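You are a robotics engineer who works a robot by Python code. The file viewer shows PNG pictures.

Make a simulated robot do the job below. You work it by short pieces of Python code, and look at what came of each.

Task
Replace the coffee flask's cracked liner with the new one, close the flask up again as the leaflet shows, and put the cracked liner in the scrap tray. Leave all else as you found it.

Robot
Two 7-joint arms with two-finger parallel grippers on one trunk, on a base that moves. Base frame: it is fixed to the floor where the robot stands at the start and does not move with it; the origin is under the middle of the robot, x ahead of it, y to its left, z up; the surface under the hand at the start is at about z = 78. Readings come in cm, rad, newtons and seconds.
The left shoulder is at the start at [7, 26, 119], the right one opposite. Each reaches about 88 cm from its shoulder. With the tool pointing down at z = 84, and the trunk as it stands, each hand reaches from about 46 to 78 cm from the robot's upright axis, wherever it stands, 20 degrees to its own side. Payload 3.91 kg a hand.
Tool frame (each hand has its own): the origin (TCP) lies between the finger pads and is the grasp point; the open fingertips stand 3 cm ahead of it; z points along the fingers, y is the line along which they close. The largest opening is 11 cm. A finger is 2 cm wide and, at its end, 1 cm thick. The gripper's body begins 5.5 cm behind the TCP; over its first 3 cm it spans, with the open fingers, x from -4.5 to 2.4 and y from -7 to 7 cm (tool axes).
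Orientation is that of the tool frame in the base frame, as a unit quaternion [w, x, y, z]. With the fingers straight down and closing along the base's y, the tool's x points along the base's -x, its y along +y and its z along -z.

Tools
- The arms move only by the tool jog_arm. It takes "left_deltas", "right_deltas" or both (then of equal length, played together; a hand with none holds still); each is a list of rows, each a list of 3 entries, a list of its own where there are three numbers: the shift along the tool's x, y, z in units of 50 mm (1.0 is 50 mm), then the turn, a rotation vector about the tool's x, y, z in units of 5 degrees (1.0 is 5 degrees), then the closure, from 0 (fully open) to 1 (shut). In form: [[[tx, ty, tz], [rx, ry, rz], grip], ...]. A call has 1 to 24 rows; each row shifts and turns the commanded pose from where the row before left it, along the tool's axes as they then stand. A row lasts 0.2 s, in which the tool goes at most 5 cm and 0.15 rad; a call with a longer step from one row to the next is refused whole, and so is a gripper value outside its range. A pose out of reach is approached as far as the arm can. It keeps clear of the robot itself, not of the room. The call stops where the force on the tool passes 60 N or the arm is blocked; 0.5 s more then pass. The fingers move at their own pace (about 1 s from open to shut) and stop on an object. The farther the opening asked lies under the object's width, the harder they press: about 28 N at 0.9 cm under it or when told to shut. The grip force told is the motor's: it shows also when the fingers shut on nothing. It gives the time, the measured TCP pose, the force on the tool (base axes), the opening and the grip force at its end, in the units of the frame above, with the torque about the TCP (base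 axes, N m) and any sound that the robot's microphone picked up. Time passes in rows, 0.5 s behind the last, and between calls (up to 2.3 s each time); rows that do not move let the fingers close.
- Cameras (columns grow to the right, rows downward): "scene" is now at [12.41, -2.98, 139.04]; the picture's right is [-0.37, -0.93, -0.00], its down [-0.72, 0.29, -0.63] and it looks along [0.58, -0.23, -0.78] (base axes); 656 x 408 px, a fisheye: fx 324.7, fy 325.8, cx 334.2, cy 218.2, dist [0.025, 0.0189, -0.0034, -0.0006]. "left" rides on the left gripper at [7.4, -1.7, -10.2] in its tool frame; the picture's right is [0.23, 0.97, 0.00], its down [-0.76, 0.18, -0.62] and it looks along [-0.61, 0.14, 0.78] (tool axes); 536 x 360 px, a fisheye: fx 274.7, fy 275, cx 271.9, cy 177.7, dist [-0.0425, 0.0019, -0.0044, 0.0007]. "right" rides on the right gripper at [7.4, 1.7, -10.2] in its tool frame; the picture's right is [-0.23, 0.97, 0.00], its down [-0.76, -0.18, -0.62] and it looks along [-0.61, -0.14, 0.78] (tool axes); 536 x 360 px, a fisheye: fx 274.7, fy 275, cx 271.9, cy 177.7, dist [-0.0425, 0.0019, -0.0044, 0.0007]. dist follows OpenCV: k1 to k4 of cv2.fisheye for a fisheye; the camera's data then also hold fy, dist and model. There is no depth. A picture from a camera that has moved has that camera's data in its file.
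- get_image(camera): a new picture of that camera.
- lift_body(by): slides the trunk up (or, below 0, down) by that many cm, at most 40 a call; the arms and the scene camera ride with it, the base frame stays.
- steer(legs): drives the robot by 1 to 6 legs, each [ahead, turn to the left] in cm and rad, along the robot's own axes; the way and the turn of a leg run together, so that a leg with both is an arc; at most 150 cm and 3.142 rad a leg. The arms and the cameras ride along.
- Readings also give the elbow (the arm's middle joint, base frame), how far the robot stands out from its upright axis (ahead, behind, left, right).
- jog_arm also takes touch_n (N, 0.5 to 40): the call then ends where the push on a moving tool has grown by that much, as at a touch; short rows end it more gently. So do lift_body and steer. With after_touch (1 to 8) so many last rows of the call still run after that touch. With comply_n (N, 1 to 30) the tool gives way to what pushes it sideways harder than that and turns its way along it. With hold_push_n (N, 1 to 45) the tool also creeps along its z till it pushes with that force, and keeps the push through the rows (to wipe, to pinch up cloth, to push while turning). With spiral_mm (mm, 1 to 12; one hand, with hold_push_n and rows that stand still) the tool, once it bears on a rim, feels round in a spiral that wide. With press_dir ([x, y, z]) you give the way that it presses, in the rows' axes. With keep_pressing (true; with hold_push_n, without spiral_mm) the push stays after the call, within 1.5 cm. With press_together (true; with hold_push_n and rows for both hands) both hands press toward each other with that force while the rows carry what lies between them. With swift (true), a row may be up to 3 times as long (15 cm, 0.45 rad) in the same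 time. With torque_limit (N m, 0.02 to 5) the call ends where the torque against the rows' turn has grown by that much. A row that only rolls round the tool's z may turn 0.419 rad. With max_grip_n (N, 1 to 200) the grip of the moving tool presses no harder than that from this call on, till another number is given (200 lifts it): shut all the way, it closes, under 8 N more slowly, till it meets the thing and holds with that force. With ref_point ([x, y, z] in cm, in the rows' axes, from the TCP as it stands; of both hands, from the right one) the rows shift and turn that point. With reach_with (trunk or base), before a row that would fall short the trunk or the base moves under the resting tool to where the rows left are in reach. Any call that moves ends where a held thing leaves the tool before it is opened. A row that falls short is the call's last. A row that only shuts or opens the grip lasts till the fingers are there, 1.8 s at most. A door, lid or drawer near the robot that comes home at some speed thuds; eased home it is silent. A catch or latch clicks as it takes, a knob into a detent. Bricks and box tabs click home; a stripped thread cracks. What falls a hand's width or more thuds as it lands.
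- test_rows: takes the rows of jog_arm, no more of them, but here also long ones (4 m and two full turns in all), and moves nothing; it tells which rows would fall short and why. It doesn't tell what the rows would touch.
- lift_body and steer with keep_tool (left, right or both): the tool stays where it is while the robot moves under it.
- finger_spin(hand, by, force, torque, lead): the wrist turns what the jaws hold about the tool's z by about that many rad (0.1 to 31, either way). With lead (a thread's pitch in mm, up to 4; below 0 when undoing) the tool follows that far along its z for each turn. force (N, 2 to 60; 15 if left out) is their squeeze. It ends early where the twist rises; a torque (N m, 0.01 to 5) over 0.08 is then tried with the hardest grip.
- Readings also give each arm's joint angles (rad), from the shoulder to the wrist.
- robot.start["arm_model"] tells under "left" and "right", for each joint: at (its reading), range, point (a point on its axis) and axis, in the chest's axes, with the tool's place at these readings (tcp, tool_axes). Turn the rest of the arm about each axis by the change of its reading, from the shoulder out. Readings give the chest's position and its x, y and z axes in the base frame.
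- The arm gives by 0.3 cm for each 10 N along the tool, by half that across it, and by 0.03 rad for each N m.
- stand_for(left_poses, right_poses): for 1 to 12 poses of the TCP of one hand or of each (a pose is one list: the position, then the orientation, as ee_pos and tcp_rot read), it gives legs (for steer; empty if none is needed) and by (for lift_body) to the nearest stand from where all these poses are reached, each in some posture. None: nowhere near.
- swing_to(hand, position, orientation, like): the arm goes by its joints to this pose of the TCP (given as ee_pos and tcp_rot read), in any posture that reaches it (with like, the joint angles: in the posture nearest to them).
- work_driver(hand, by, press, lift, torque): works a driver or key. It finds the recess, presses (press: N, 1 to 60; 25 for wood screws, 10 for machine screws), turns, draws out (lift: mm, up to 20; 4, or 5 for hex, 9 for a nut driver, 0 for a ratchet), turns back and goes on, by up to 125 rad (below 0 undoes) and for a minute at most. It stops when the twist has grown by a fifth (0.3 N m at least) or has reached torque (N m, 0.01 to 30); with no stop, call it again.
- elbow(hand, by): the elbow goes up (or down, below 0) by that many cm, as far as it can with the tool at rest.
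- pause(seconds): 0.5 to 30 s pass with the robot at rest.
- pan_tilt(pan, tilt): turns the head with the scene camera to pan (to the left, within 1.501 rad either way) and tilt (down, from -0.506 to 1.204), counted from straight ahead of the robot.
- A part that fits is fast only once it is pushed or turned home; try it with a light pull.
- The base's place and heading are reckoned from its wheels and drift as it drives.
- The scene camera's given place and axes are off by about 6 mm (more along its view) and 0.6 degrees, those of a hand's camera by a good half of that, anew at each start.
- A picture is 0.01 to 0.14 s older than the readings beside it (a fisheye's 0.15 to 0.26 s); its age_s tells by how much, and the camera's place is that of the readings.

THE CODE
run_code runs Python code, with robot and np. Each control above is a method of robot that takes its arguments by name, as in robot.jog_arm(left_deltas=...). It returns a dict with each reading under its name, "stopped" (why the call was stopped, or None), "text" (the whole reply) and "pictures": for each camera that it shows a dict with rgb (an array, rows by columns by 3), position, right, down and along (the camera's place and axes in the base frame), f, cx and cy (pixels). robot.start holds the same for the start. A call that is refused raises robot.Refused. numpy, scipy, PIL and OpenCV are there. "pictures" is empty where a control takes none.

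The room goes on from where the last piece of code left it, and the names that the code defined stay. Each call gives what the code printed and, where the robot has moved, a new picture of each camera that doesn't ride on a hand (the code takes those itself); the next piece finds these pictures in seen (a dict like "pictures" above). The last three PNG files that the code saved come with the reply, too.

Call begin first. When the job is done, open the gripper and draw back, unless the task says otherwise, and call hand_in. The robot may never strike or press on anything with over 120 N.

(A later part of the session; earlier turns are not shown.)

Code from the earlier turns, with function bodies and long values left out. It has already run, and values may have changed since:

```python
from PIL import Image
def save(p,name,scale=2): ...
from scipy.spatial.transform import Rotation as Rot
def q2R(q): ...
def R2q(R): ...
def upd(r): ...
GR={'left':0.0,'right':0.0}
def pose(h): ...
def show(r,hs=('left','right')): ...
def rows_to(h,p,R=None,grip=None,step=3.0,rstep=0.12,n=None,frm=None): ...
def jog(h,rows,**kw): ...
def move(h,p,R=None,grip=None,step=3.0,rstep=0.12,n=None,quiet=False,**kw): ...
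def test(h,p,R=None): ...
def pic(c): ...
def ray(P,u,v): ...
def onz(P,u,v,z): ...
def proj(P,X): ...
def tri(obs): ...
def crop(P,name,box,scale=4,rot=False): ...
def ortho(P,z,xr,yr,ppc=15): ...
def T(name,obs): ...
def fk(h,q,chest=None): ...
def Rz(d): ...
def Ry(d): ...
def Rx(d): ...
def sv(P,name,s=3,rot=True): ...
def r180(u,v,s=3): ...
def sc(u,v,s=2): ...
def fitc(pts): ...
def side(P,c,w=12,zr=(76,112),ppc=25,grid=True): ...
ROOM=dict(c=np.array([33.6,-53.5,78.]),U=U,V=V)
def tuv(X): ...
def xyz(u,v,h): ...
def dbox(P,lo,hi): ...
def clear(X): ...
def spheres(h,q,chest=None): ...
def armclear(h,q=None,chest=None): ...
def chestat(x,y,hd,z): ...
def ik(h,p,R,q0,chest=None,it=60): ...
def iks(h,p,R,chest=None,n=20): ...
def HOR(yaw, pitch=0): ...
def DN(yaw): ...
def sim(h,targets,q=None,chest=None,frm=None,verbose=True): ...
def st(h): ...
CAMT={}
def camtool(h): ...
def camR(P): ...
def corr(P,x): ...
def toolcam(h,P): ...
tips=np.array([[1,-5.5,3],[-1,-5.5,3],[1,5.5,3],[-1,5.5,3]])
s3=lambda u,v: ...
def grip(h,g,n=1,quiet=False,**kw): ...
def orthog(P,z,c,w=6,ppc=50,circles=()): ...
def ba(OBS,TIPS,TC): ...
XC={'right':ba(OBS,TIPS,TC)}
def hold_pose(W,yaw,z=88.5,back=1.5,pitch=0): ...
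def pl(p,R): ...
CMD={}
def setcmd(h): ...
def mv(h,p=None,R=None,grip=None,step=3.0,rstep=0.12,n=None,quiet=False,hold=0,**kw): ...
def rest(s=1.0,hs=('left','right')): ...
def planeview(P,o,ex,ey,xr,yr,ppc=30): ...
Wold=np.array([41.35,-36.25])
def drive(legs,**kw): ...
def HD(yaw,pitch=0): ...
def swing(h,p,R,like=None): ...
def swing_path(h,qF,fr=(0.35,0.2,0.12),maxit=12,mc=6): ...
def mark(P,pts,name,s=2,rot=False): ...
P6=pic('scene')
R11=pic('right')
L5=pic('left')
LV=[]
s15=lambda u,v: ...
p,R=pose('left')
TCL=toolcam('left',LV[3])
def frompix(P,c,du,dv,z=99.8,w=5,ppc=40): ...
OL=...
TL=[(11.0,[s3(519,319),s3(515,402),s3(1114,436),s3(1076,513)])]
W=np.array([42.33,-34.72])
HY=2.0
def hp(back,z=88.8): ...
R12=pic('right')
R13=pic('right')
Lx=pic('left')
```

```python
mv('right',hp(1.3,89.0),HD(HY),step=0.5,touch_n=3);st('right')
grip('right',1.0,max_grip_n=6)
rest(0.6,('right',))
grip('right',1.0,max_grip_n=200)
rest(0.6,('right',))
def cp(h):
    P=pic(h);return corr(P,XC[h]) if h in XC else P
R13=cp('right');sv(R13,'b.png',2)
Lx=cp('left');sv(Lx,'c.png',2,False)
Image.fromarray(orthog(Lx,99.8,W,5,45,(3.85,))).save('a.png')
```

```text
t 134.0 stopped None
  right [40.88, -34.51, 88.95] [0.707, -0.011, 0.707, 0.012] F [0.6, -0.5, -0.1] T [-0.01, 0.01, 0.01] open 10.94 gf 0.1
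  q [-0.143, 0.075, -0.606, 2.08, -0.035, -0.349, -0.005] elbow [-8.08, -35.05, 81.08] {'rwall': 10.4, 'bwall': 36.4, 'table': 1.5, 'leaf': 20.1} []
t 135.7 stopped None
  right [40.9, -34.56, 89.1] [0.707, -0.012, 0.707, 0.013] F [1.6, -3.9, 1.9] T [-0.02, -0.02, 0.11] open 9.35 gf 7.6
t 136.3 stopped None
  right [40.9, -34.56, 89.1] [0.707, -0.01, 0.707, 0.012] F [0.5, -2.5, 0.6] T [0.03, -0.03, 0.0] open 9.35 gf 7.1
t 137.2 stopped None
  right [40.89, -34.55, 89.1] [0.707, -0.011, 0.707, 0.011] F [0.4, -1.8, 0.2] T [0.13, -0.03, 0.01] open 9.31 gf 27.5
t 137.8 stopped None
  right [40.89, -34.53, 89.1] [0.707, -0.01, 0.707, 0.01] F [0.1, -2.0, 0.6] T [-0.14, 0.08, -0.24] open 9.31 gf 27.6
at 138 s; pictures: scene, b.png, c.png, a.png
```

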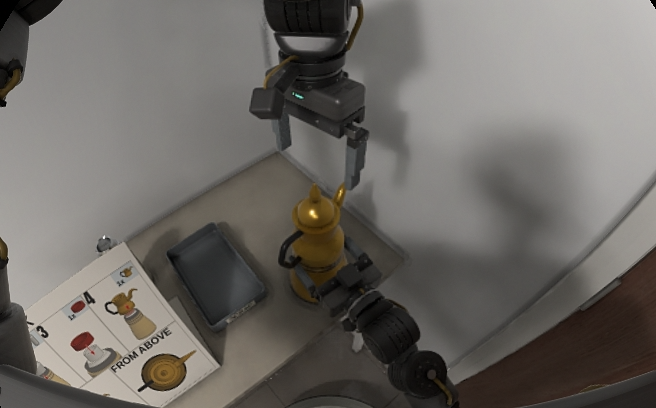

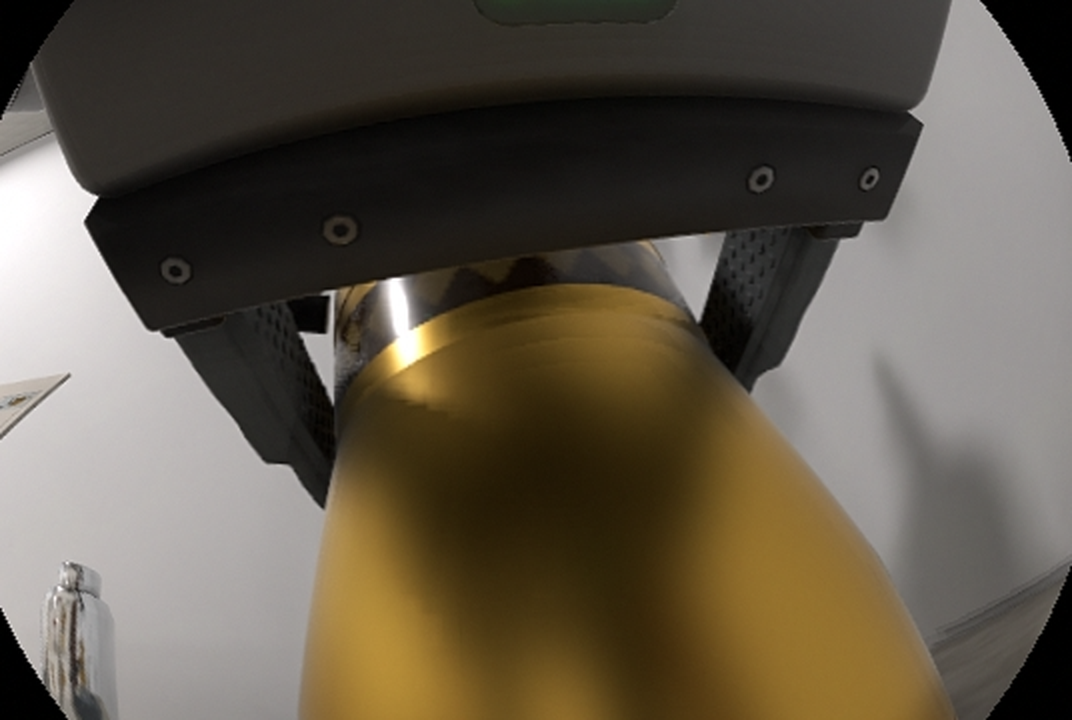

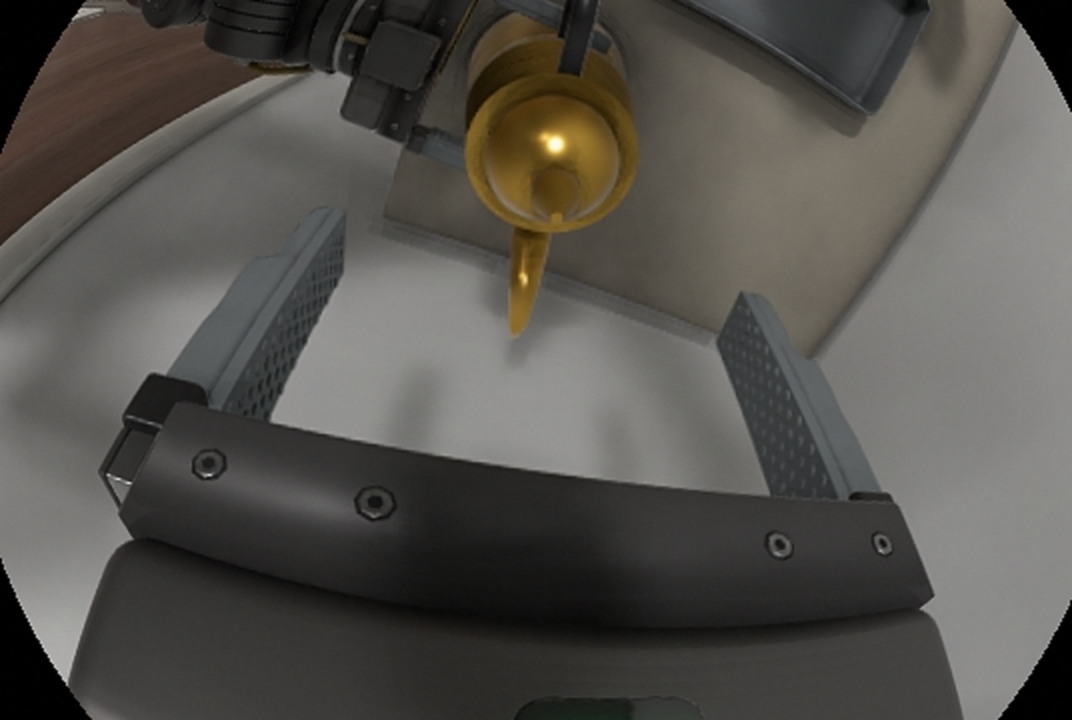

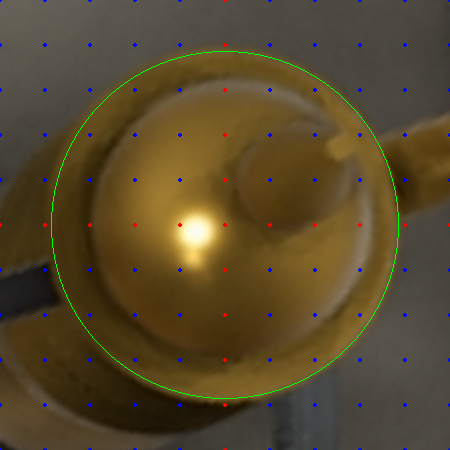

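```python
mv('left',[*W,113.5],DN(200),grip=0.6,quiet=True)
mv('left',[*W,112],DN(110),hold=1);st('left')
mv('left',[*W,106.5],step=0.8,touch_n=4,hold=2);st('left')
L6=cp('left');sv(L6,'c.png',2,False)
Image.fromarray(orthog(L6,99.8,W,5,45,(3.85,))).save('a.png')
```

```text
t 144.1 stopped None
  left [42.25, -34.62, 112.03] [-0.002, 0.818, -0.576, 0.002] F [0.1, -0.9, 0.4] T [0.0, 0.01, 0.02] open 4.38 gf 0.2
  q [2.487, -0.028, -2.203, 1.833, -0.703, 0.731, -0.298] elbow [42.28, -10.3, 147.94] {'rwall': 7.4, 'bwall': 28.3, 'table': 31.0, 'leaf': 21.3} []
t 146.8 stopped None
  left [42.2, -34.59, 106.5] [-0.003, 0.818, -0.575, 0.001] F [-0.5, 0.9, 0.2] T [0.03, 0.03, 0.0] open 4.38 gf 0.1
  q [2.381, -0.045, -2.22, 1.881, -0.695, 0.588, -0.265] elbow [44.33, -12.32, 145.18] {'rwall': 7.5, 'bwall': 26.5, 'table': 25.4, 'leaf': 21.2} []
at 147 s; pictures: scene, c.png, a.png
```

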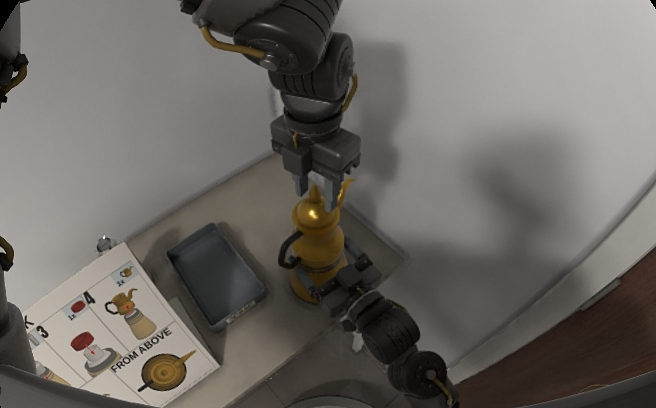

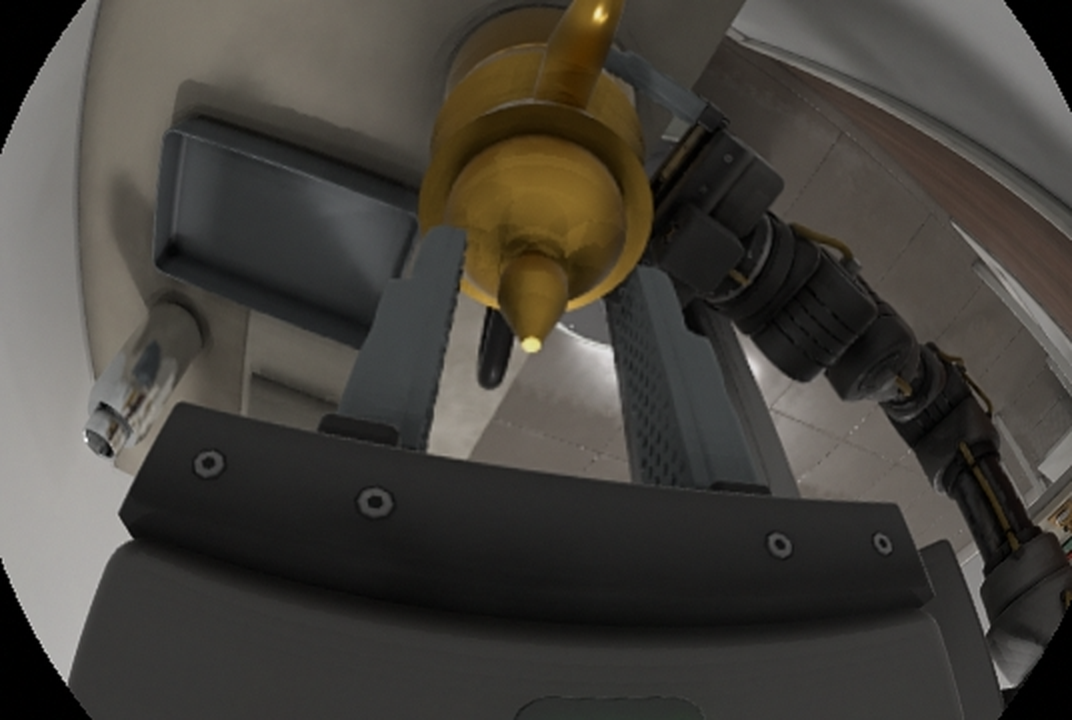

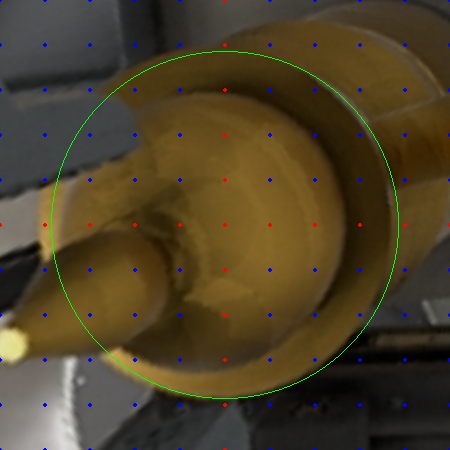

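```python
def ft(h='left',s=0.6):
    r=upd(robot.pause(seconds=s))
    p,R=pose(h);yaw=np.degrees(np.arctan2(*(-R.apply([1,0,0]))[[1,0]]))%360
    print('p',p,'yaw %.1f'%yaw,'F',r[h+'_contact_force'],'T',r[h+'_torque'],'op',r[h+'_opening'],'| R F',r['right_contact_force'],'T',r['right_torque'],[ (k,r[k]) for k in r if 'sound' in k or 'hear' in k]);return r
def snd(r):
    for l in r['text'].split('\n'):
        if not any(l.startswith(k) for k in ('time_s','left_','right_','trunk','robot x','stands','chest','head')): print('   >>',l)
grip('left',1.0,max_grip_n=200);ft()
for yaw in (113,117,122,130,140):
    r=mv('left',None,DN(yaw),rstep=0.04,quiet=True);snd(r);r=ft()
    if abs(r['left_torque'][2])>0.8:break
L7=cp('left');sv(L7,'c.png',2,False)
```

```text
t 147.7 stopped None
  left [42.34, -34.6, 106.58] [-0.003, 0.819, -0.574, 0.002] F [3.7, 1.8, 1.2] T [0.0, -0.05, 0.01] open 1.65 gf 28.1
p [ 42.33 -34.6  106.59] yaw 110.0 F [2.6, 2.6, 0.7] T [0.02, -0.1, 0.0] op 1.65 | R F [-3.8, -2.3, 1.8] T [0.08, -0.03, 0.02] []
   >> left joints allow a turn about the tool's z of: [2.793, -3.316]
p [ 42.37 -34.66 106.56] yaw 112.7 F [4.5, 2.0, 2.3] T [0.0, -0.04, -0.14] op 1.65 | R F [-4.7, -1.5, 0.0] T [0.21, -0.12, 0.16] []
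   >> left joints allow a turn about the tool's z of: [2.967, -3.316]
p [ 42.41 -34.58 106.74] yaw 116.8 F [5.0, 2.4, 2.6] T [0.01, -0.13, -0.14] op 1.7 | R F [-3.7, -0.4, 0.1] T [0.17, -0.12, 0.15] []
   >> left joints allow a turn about the tool's z of: [2.967, -3.142]
p [ 42.4  -34.55 106.74] yaw 121.8 F [4.6, 0.9, 2.5] T [0.05, -0.15, -0.18] op 1.7 | R F [-3.9, 0.3, -0.5] T [0.07, -0.1, 0.15] []
   >> left joints allow a turn about the tool's z of: [3.142, -2.967]
p [ 42.33 -34.61 106.57] yaw 129.3 F [4.0, 0.7, 2.7] T [-0.01, -0.11, -0.21] op 1.67 | R F [-4.6, -1.2, -0.2] T [0.21, -0.1, 0.12] []
   >> left joints allow a turn about the tool's z of: [3.316, -2.793]
p [ 42.31 -34.58 106.58] yaw 139.5 F [4.9, 2.3, 2.6] T [0.06, -0.09, -0.2] op 1.66 | R F [-4.1, -2.1, 0.8] T [0.08, -0.08, 0.1] []
at 156 s; pictures: scene, c.png
```

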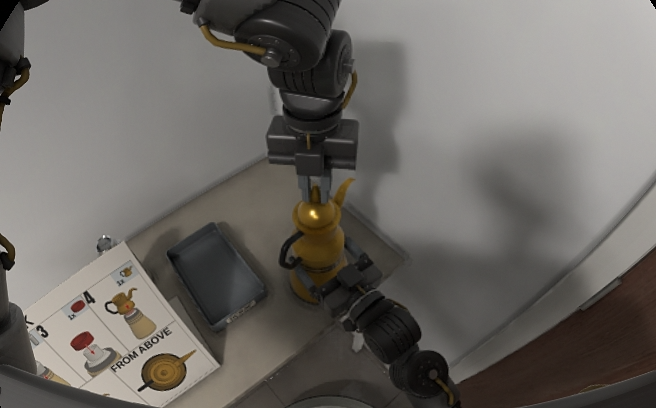

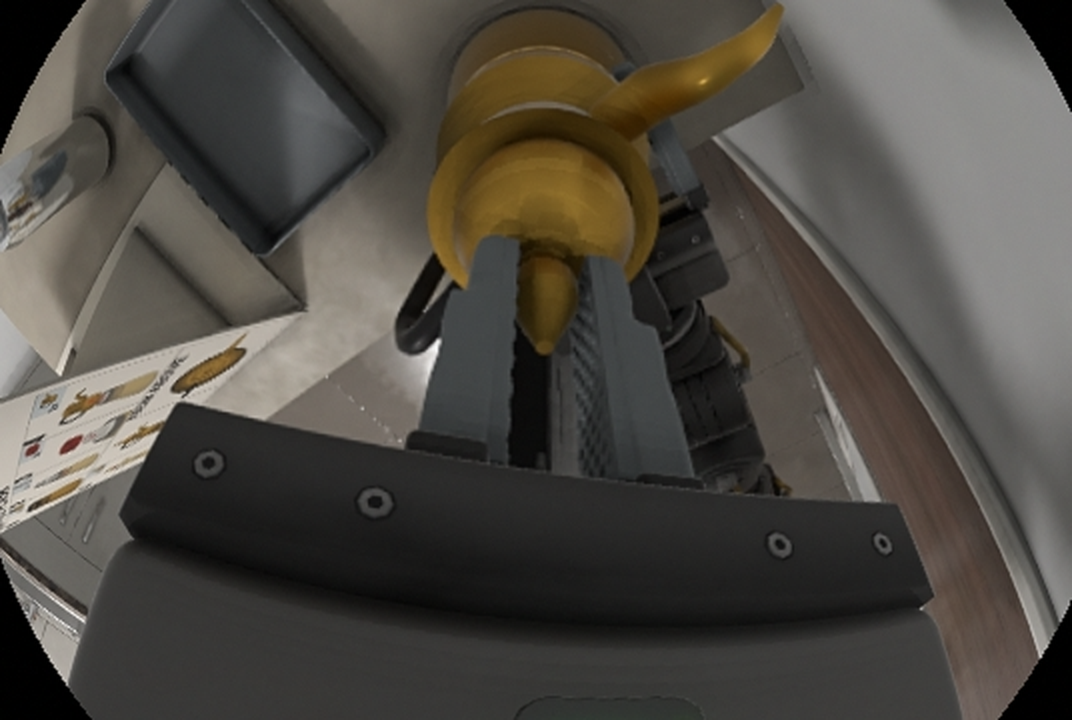

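```python
W=np.array([42.43,-34.63])
mv('left',[*W,106.5],DN(138),n=2,quiet=True);ft()
for z in (106.8,107.0,107.2,107.4,107.6,107.8):
    r=mv('left',[*W,z],n=2,quiet=True);snd(r);r=ft()
    if r['left_contact_force'][2]<-17:break
L8=cp('left');sv(L8,'c.png',2,False)
P7=pic('scene');crop(P7,'a.png',(270,160,390,320),6)
```

```text
p [ 42.27 -34.64 106.59] yaw 138.2 F [3.7, 0.1, 1.7] T [-0.02, -0.06, 0.08] op 1.66 | R F [-4.1, -0.6, -0.7] T [0.19, -0.04, -0.09] []
   >> left joints allow a turn about the tool's z of: [3.316, -2.967]
p [ 42.24 -34.66 106.6 ] yaw 138.1 F [2.3, 0.8, -4.9] T [-0.02, -0.08, 0.07] op 1.66 | R F [-4.7, 0.4, 0.5] T [0.13, -0.03, -0.08] []
   >> left joints allow a turn about the tool's z of: [3.316, -2.967]
p [ 42.33 -34.54 106.56] yaw 137.9 F [1.6, 0.4, -10.2] T [0.05, -0.1, 0.02] op 1.66 | R F [-2.2, -0.4, 1.5] T [0.15, -0.21, -0.03] []
   >> left joints allow a turn about the tool's z of: [3.316, -2.967]
p [ 42.49 -34.49 106.66] yaw 137.9 F [1.3, 0.1, -13.6] T [0.01, -0.1, 0.03] op 1.66 | R F [-1.7, -1.1, 4.1] T [0.08, -0.15, -0.05] []
   >> left joints allow a turn about the tool's z of: [3.316, -2.967]
p [ 42.27 -34.46 106.85] yaw 137.9 F [0.8, 0.0, -16.0] T [0.02, -0.02, 0.02] op 1.66 | R F [-0.3, 0.1, 6.4] T [0.1, -0.16, -0.01] []
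   >> left joints allow a turn about the tool's z of: [3.316, -2.967]
p [ 42.29 -34.57 107.01] yaw 137.9 F [0.9, 1.1, -17.0] T [0.01, -0.03, 0.0] op 1.67 | R F [-1.7, -0.7, 7.2] T [0.04, -0.14, -0.02] []
   >> left joints allow a turn about the tool's z of: [3.316, -2.967]
p [ 42.28 -34.48 107.2 ] yaw 137.9 F [0.1, 0.4, -16.3] T [0.02, 0.0, 0.0] op 1.67 | R F [-1.2, -1.0, 7.3] T [0.07, -0.24, -0.01] []
at 165 s; pictures: scene, c.png, a.png
```

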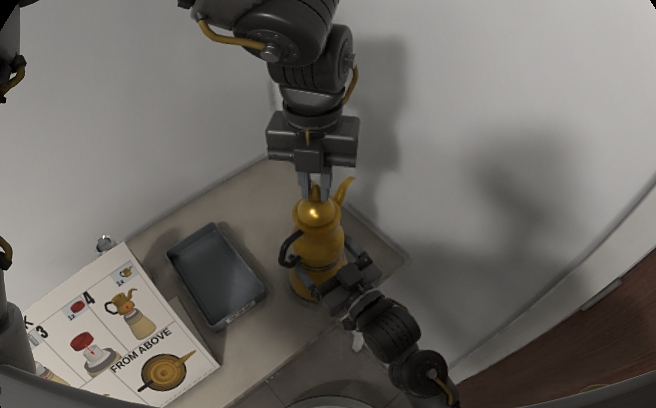

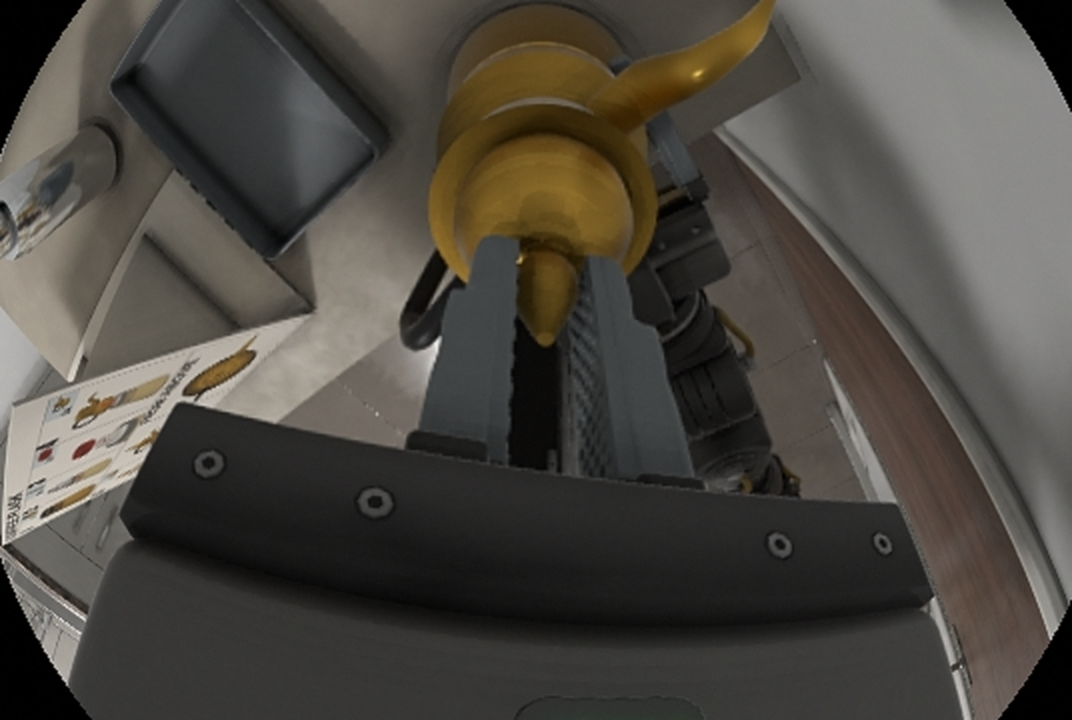

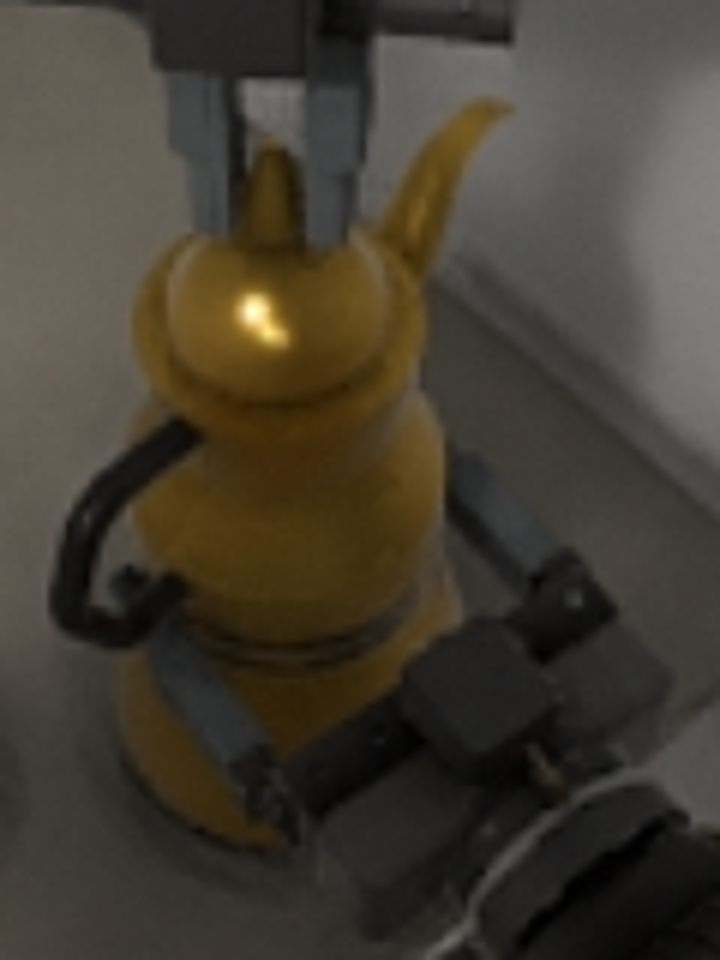

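```python
mv('left',[*W,106.6],n=3,quiet=True);ft()
grip('left',0.38)
W=np.array([42.42,-34.64])
mv('left',[*W,104.0],DN(110),step=1.0,touch_n=4);
mv('left',[*W,102.2],step=0.12,touch_n=3);ft()
L9=cp('left');sv(L9,'c.png',2,False)
P7=pic('scene');crop(P7,'a.png',(270,160,390,320),6)
```

```text
p [ 42.59 -34.49 107.03] yaw 137.8 F [3.0, 0.7, 8.4] T [0.07, -0.05, -0.09] op 1.66 | R F [1.3, -3.3, 3.2] T [0.11, -0.15, 0.11] []
t 167.1 stopped None
  left [42.42, -34.78, 107.07] [0.0, 0.933, -0.36, 0.005] F [0.2, 0.3, -0.2] T [0.0, -0.01, 0.01] open 6.79 gf 0.1
t 168.8 stopped None
  left [42.31, -34.68, 103.85] [-0.002, 0.819, -0.574, 0.001] F [0.6, 0.2, 0.3] T [0.0, 0.01, -0.02] open 6.79 gf 0.0
t 172.0 stopped stopped in row 14 (left hand): the force on the tool changed by as much as was asked; the commanded pose now lies on the row's line, as far along as the tool got
  left [42.35, -34.61, 102.67] [-0.001, 0.819, -0.574, 0.001] F [-0.7, -0.2, 0.5] T [0.02, 0.0, -0.01] open 6.79 gf 0.1
p [ 42.24 -34.53 102.72] yaw 110.0 F [-0.6, 0.3, 0.3] T [0.01, 0.0, 0.01] op 6.79 | R F [0.4, -0.1, 0.1] T [0.19, 0.15, 0.4] []
at 173 s; pictures: scene, c.png, a.png
```

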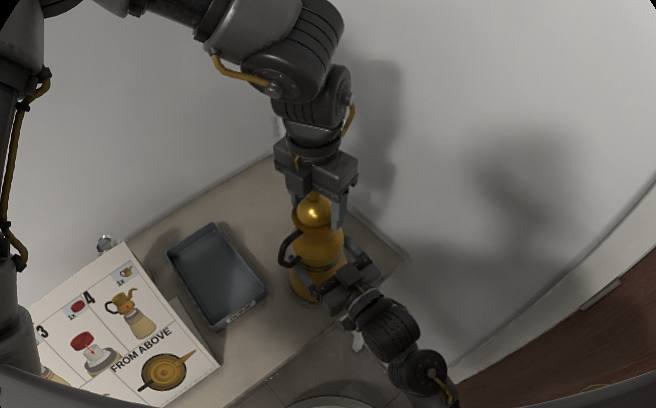

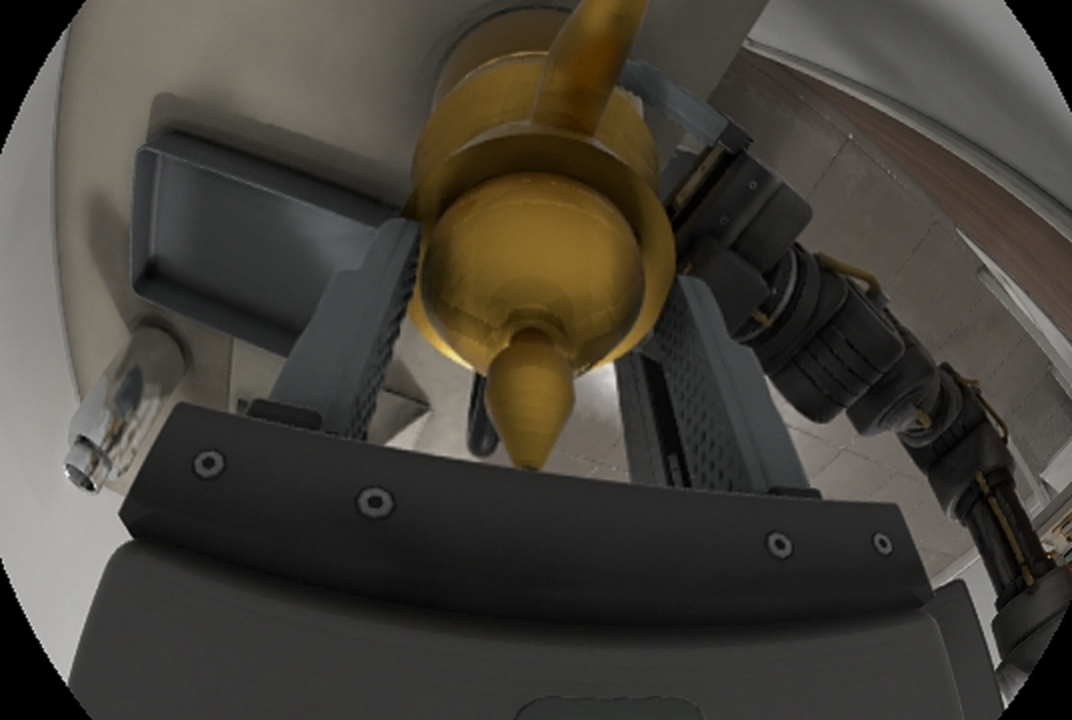

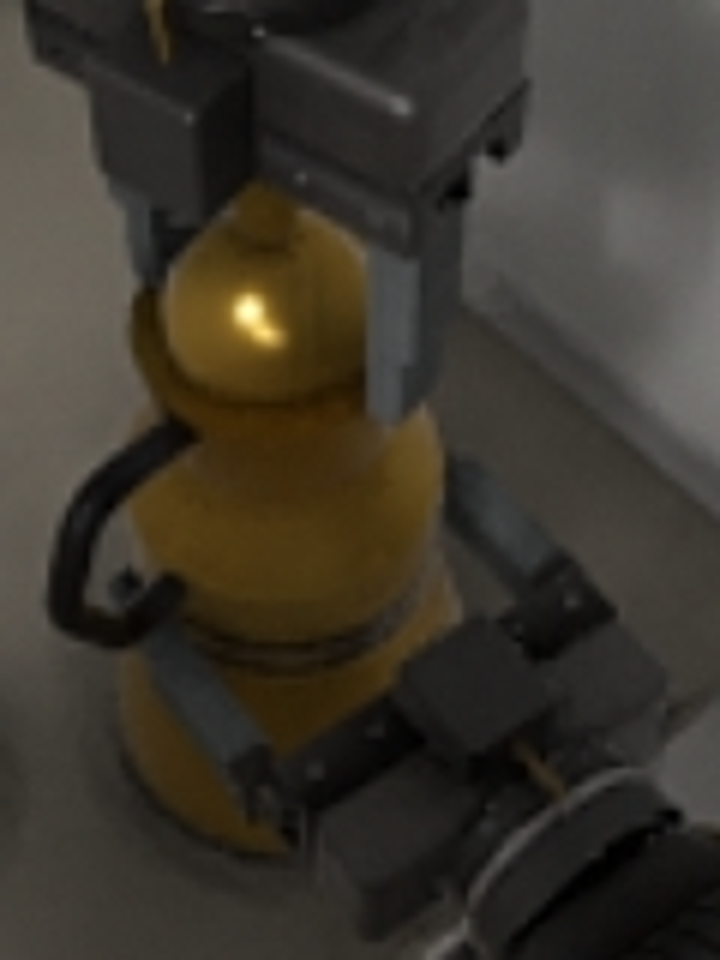

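```python
Image.fromarray(np.hstack([orthog(L9,99.75,W,5,60,(3.85,)),orthog(L9,100.3,W,5,60,(3.0,))])).save('a.png')
print(W,pose('left')[0],CMD['left'][0])
```

```text
[ 42.42 -34.64] [ 42.24 -34.53 102.72] [ 42.35 -34.61 102.67]
at 173 s; pictures: a.png
```

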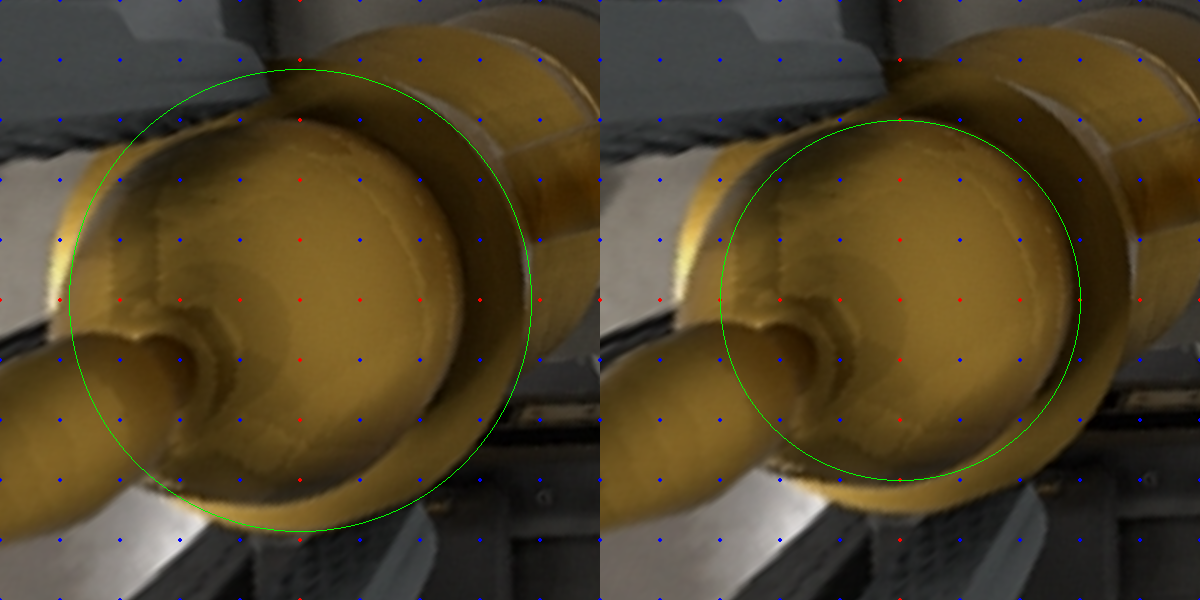

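```python
W=np.array([42.47,-34.52])
mv('left',[*W,102.8],DN(110),n=2,quiet=True)
grip('left',1.0);ft()
for yaw in (113,116,120,125,132,140):
    r=mv('left',None,DN(yaw),rstep=0.03,quiet=True);snd(r);r=ft()
    if abs(r['left_torque'][2])>1.2:break
L7=cp('left');sv(L7,'c.png',2,False)
```

```text
t 174.4 stopped None
  left [42.6, -34.48, 102.77] [-0.001, 0.82, -0.573, 0.003] F [4.0, -0.3, 0.4] T [0.14, -0.09, -0.02] open 5.69 gf 28.2
p [ 42.6  -34.48 102.77] yaw 110.1 F [1.9, 1.1, 1.5] T [0.14, -0.11, 0.04] op 5.69 | R F [-2.3, -0.4, 1.2] T [-0.16, 0.13, -0.2] []
   >> left joints allow a turn about the tool's z of: [2.793, -3.316]
p [ 42.55 -34.48 102.78] yaw 112.0 F [3.6, 1.6, -0.4] T [-0.01, -0.01, -0.32] op 5.69 | R F [-1.7, -0.5, 1.3] T [0.07, -0.05, 0.25] []
   >> left joints allow a turn about the tool's z of: [2.967, -3.316]
p [ 42.53 -34.46 102.89] yaw 115.5 F [4.4, 1.9, -0.8] T [0.01, -0.02, -0.34] op 5.69 | R F [-3.5, -0.8, 1.0] T [0.0, -0.04, 0.39] []
   >> left joints allow a turn about the tool's z of: [2.967, -3.142]
p [ 42.57 -34.44 102.88] yaw 119.3 F [3.7, 0.3, 0.5] T [0.13, -0.1, -0.28] op 5.69 | R F [-3.5, 0.7, 1.9] T [-0.08, -0.01, 0.06] []
   >> left joints allow a turn about the tool's z of: [3.142, -3.142]
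p [ 42.55 -34.46 102.89] yaw 124.5 F [4.3, 0.7, 0.6] T [0.12, -0.12, -0.26] op 5.69 | R F [-3.0, -0.7, 2.1] T [-0.15, 0.0, 0.15] []
   >> left joints allow a turn about the tool's z of: [3.142, -2.967]
p [ 42.55 -34.48 102.9 ] yaw 131.9 F [3.2, 0.6, 0.4] T [0.16, -0.16, -0.1] op 5.69 | R F [-2.6, 1.6, 1.2] T [0.14, 0.01, -0.04] []
   >> left joints allow a turn about the tool's z of: [3.316, -2.793]
p [ 42.53 -34.5  102.91] yaw 140.0 F [4.7, 0.4, 0.2] T [0.02, 0.0, -0.08] op 5.69 | R F [-3.2, 0.2, 0.9] T [-0.02, -0.04, 0.04] []
at 184 s; pictures: scene, c.png
```

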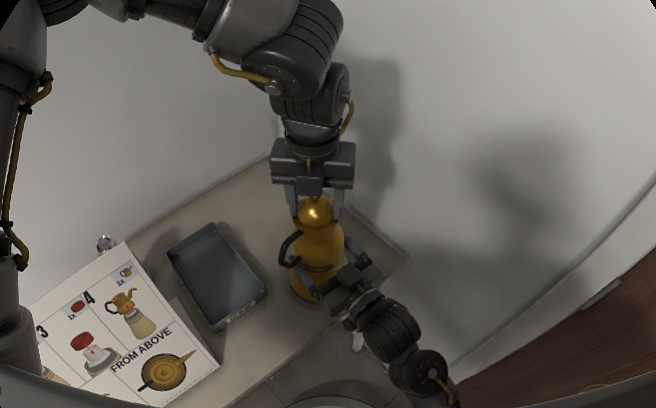

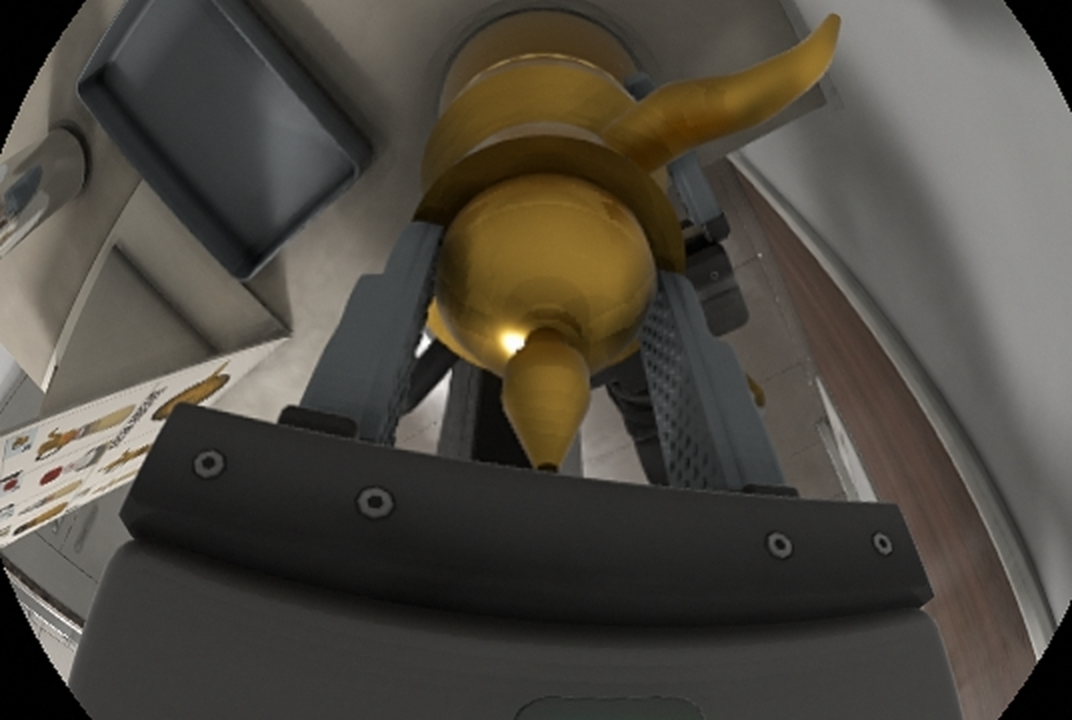

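```python
W=np.array([42.53,-34.5])
z=102.9
for yaw in (185,230,275,315):
    z+=0.04
    r=mv('left',[*W,z],DN(yaw),rstep=0.1,quiet=True);snd(r);r=ft()
    if abs(r['left_torque'][2])>0.6:break
r=mv('left',[*W,z+0.2],n=2,quiet=True);ft()
L7=cp('left');sv(L7,'c.png',2,False)
P7=pic('scene');crop(P7,'a.png',(270,160,390,320),6)
```

```text
>> left joints allow a turn about the tool's z of: [4.189, -2.094]
p [ 42.6  -34.59 102.98] yaw 184.9 F [0.7, 0.2, -2.7] T [0.21, -0.08, 0.04] op 5.69 | R F [-1.8, 0.2, 1.1] T [-0.03, 0.02, 0.08] []
   >> left joints allow a turn about the tool's z of: [4.887, -1.222]
p [ 42.63 -34.6  103.04] yaw 230.1 F [1.6, -3.0, -2.9] T [0.05, 0.02, -0.05] op 5.69 | R F [-3.6, 1.0, 1.8] T [-0.02, 0.0, 0.14] []
   >> left joints allow a turn about the tool's z of: [5.76, -0.524]
p [ 42.59 -34.47 103.04] yaw 275.4 F [3.0, -1.8, -3.8] T [0.01, 0.02, -0.07] op 5.69 | R F [-3.2, 1.2, 2.1] T [-0.08, -0.03, 0.11] []
['left hand out of reach, approached as far as the arm can: row 7 (row 7: joint 5, 7 at its end (1 is at the shoulder); short by 0.0 cm and 0.105 rad)']
   >> left hand out of reach, approached as far as the arm can: row 7 (row 7: joint 5, 7 at its end (1 is at the shoulder); short by 0.0 cm and 0.105 rad)
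   >> left joints allow a turn about the tool's z of: [6.283, 0.0]
p [ 42.58 -34.58 103.06] yaw 308.2 F [2.6, -2.3, -4.7] T [-0.03, -0.08, -0.04] op 5.64 | R F [-3.5, 0.6, 2.5] T [-0.01, 0.09, 0.13] []
p [ 42.6  -34.54 103.07] yaw 308.2 F [0.7, -2.3, -5.1] T [-0.06, -0.11, -0.03] op 5.64 | R F [-1.8, 0.8, 2.1] T [-0.14, 0.03, 0.12] []
at 195 s; pictures: scene, c.png, a.png
```

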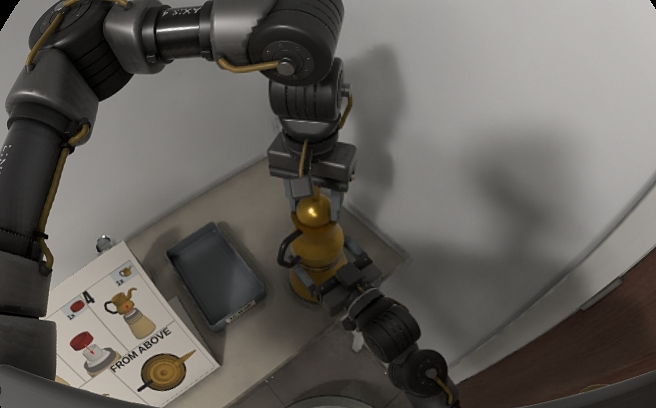

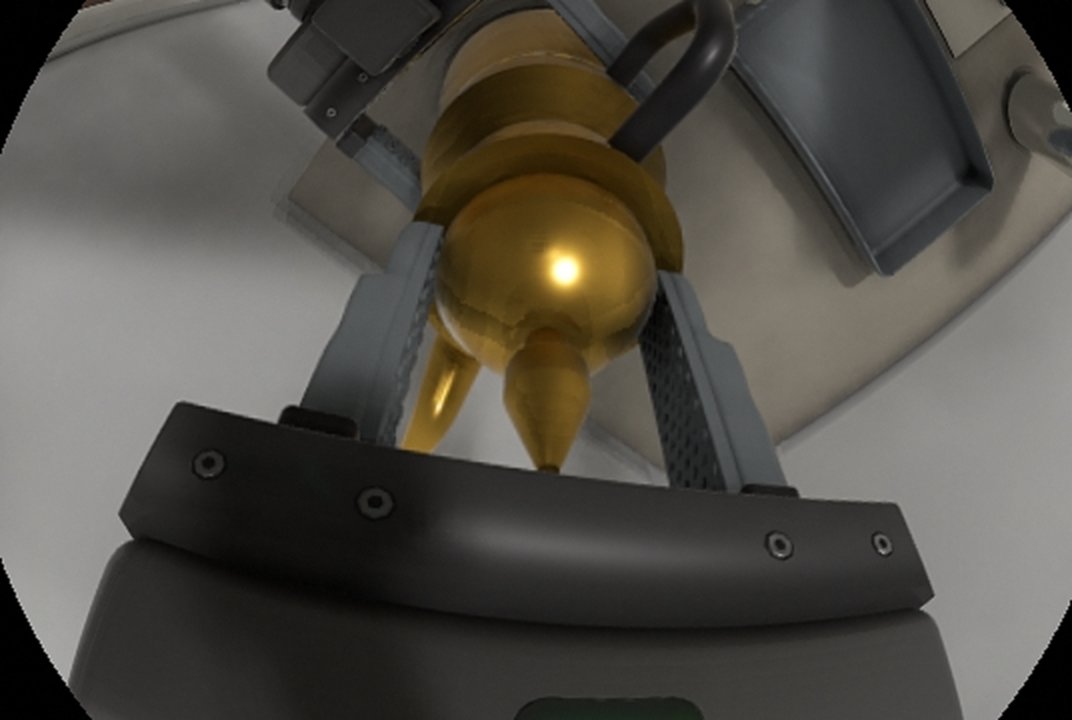

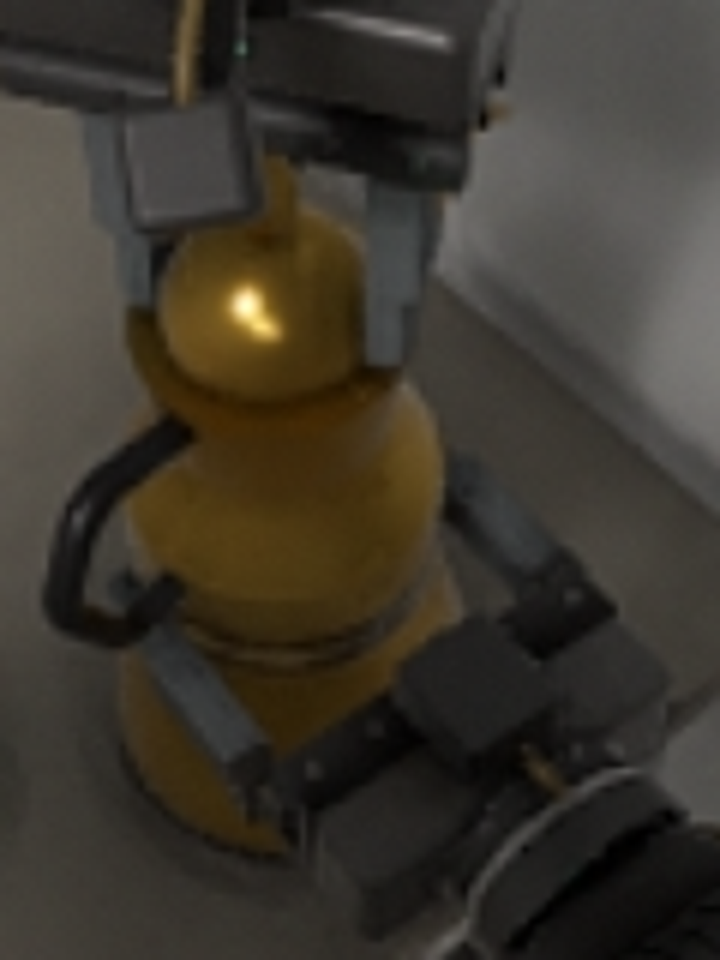

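```python
def yawof(h='left'):
    R=CMD[h][1];return np.degrees(np.arctan2(*(-R.apply([1,0,0]))[[1,0]]))%360
def roll(h,dyaw,dz=0,rstep=0.14,p=None,quiet=True,**kw):
    # turn about the vertical by dyaw degrees (any size) while shifting by dz
    p0,R0=CMD[h];n=max(1,int(np.ceil(abs(np.radians(dyaw))/rstep)))
    p1=p0+np.array([0,0,dz]) if p is None else np.array(p,float)
    rows=[];Rc=R0
    for i in range(n):
        d=Rc.inv().apply((p1-p0)/n);rv=Rc.inv().apply([0,0,np.radians(dyaw)/n])
        rows.append([list(map(float,d/5)),list(map(float,np.degrees(rv)/5)),GR[h]]);Rc=Rc*Rot.from_rotvec(rv)
    r=jog(h,rows,**kw)
    short=[l for l in r['text'].split('\n') if 'out of reach' in l]
    if r['stopped'] or short or any(k in kw for k in('comply_n','hold_push_n')): setcmd(h)
    else: CMD[h]=(p1,Rc)
    if r['stopped'] or short: print('  !!',r['stopped'],short)
    for l in r['text'].split('\n'):
        if any(w in l.lower() for w in('sound','heard','click','thud','crack')): print('  >>',l)
    return r
W=np.array([42.56,-34.55])
grip('left',0.38,quiet=True)
mv('left',[*W,106.7],DN(300),step=1.5,quiet=True)
roll('left',-290);st('left')
grip('left',1.0);ft()
LIDTURN=196
roll('left',0,0.15);ft()
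for k in range(6):
    roll('left',45,0.05,rstep=0.1);LIDTURN+=45;print(LIDTURN,end=' ');r=ft()
L7=cp('left');sv(L7,'c.png',2,False)
P7=pic('scene');crop(P7,'a.png',(270,160,390,320),6)
```

```text
q [2.403, -0.049, -2.255, 1.874, -0.651, 0.613, -2.011] elbow [44.25, -12.4, 145.4] {'rwall': 9.6, 'bwall': 27.0, 'table': 25.7, 'leaf': 21.2} []
t 206.8 stopped None
  left [42.56, -34.47, 106.76] [-0.001, -0.088, 0.996, 0.003] F [0.5, -1.7, 0.4] T [-0.02, 0.02, 0.0] open 1.66 gf 27.8
p [ 42.57 -34.46 106.76] yaw 10.1 F [0.0, -3.2, 0.3] T [0.01, -0.01, 0.02] op 1.66 | R F [-2.0, 0.1, 0.4] T [-0.07, 0.04, 0.05] []
p [ 42.59 -34.52 106.74] yaw 10.1 F [0.4, -1.4, -3.2] T [0.09, 0.04, 0.05] op 1.66 | R F [-1.7, 0.6, 0.9] T [0.0, 0.08, 0.03] []
241 p [ 42.69 -34.52 106.77] yaw 54.8 F [-1.4, -0.6, -5.7] T [0.01, 0.03, -0.05] op 1.66 | R F [-0.2, 0.4, 1.1] T [-0.05, 0.07, 0.03] []
286 p [ 42.67 -34.53 106.82] yaw 100.2 F [-1.0, 0.2, -6.6] T [-0.06, 0.05, -0.03] op 1.66 | R F [-0.5, 1.5, 1.8] T [-0.03, 0.08, 0.07] []
331 p [ 42.66 -34.62 106.85] yaw 144.7 F [-1.0, 0.1, -6.6] T [0.0, 0.01, 0.0] op 1.66 | R F [-0.9, 0.3, 1.0] T [-0.01, 0.04, 0.03] []
376 p [ 42.74 -34.6  106.9 ] yaw 189.8 F [-1.6, -1.7, -5.5] T [-0.06, 0.03, 0.02] op 1.66 | R F [0.2, 1.3, 1.9] T [-0.08, 0.08, 0.04] []
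421 p [ 42.67 -34.48 106.99] yaw 234.9 F [0.0, -1.9, -9.4] T [-0.05, 0.02, -0.04] op 1.66 | R F [0.5, 1.8, 2.0] T [-0.1, 0.07, 0.04] []
466 p [ 42.69 -34.57 107.03] yaw 279.8 F [-1.0, -0.8, -8.5] T [0.03, 0.05, -0.02] op 1.66 | R F [-0.9, 0.7, 1.8] T [0.0, 0.04, 0.08] []
at 224 s; pictures: scene, c.png, a.png
```

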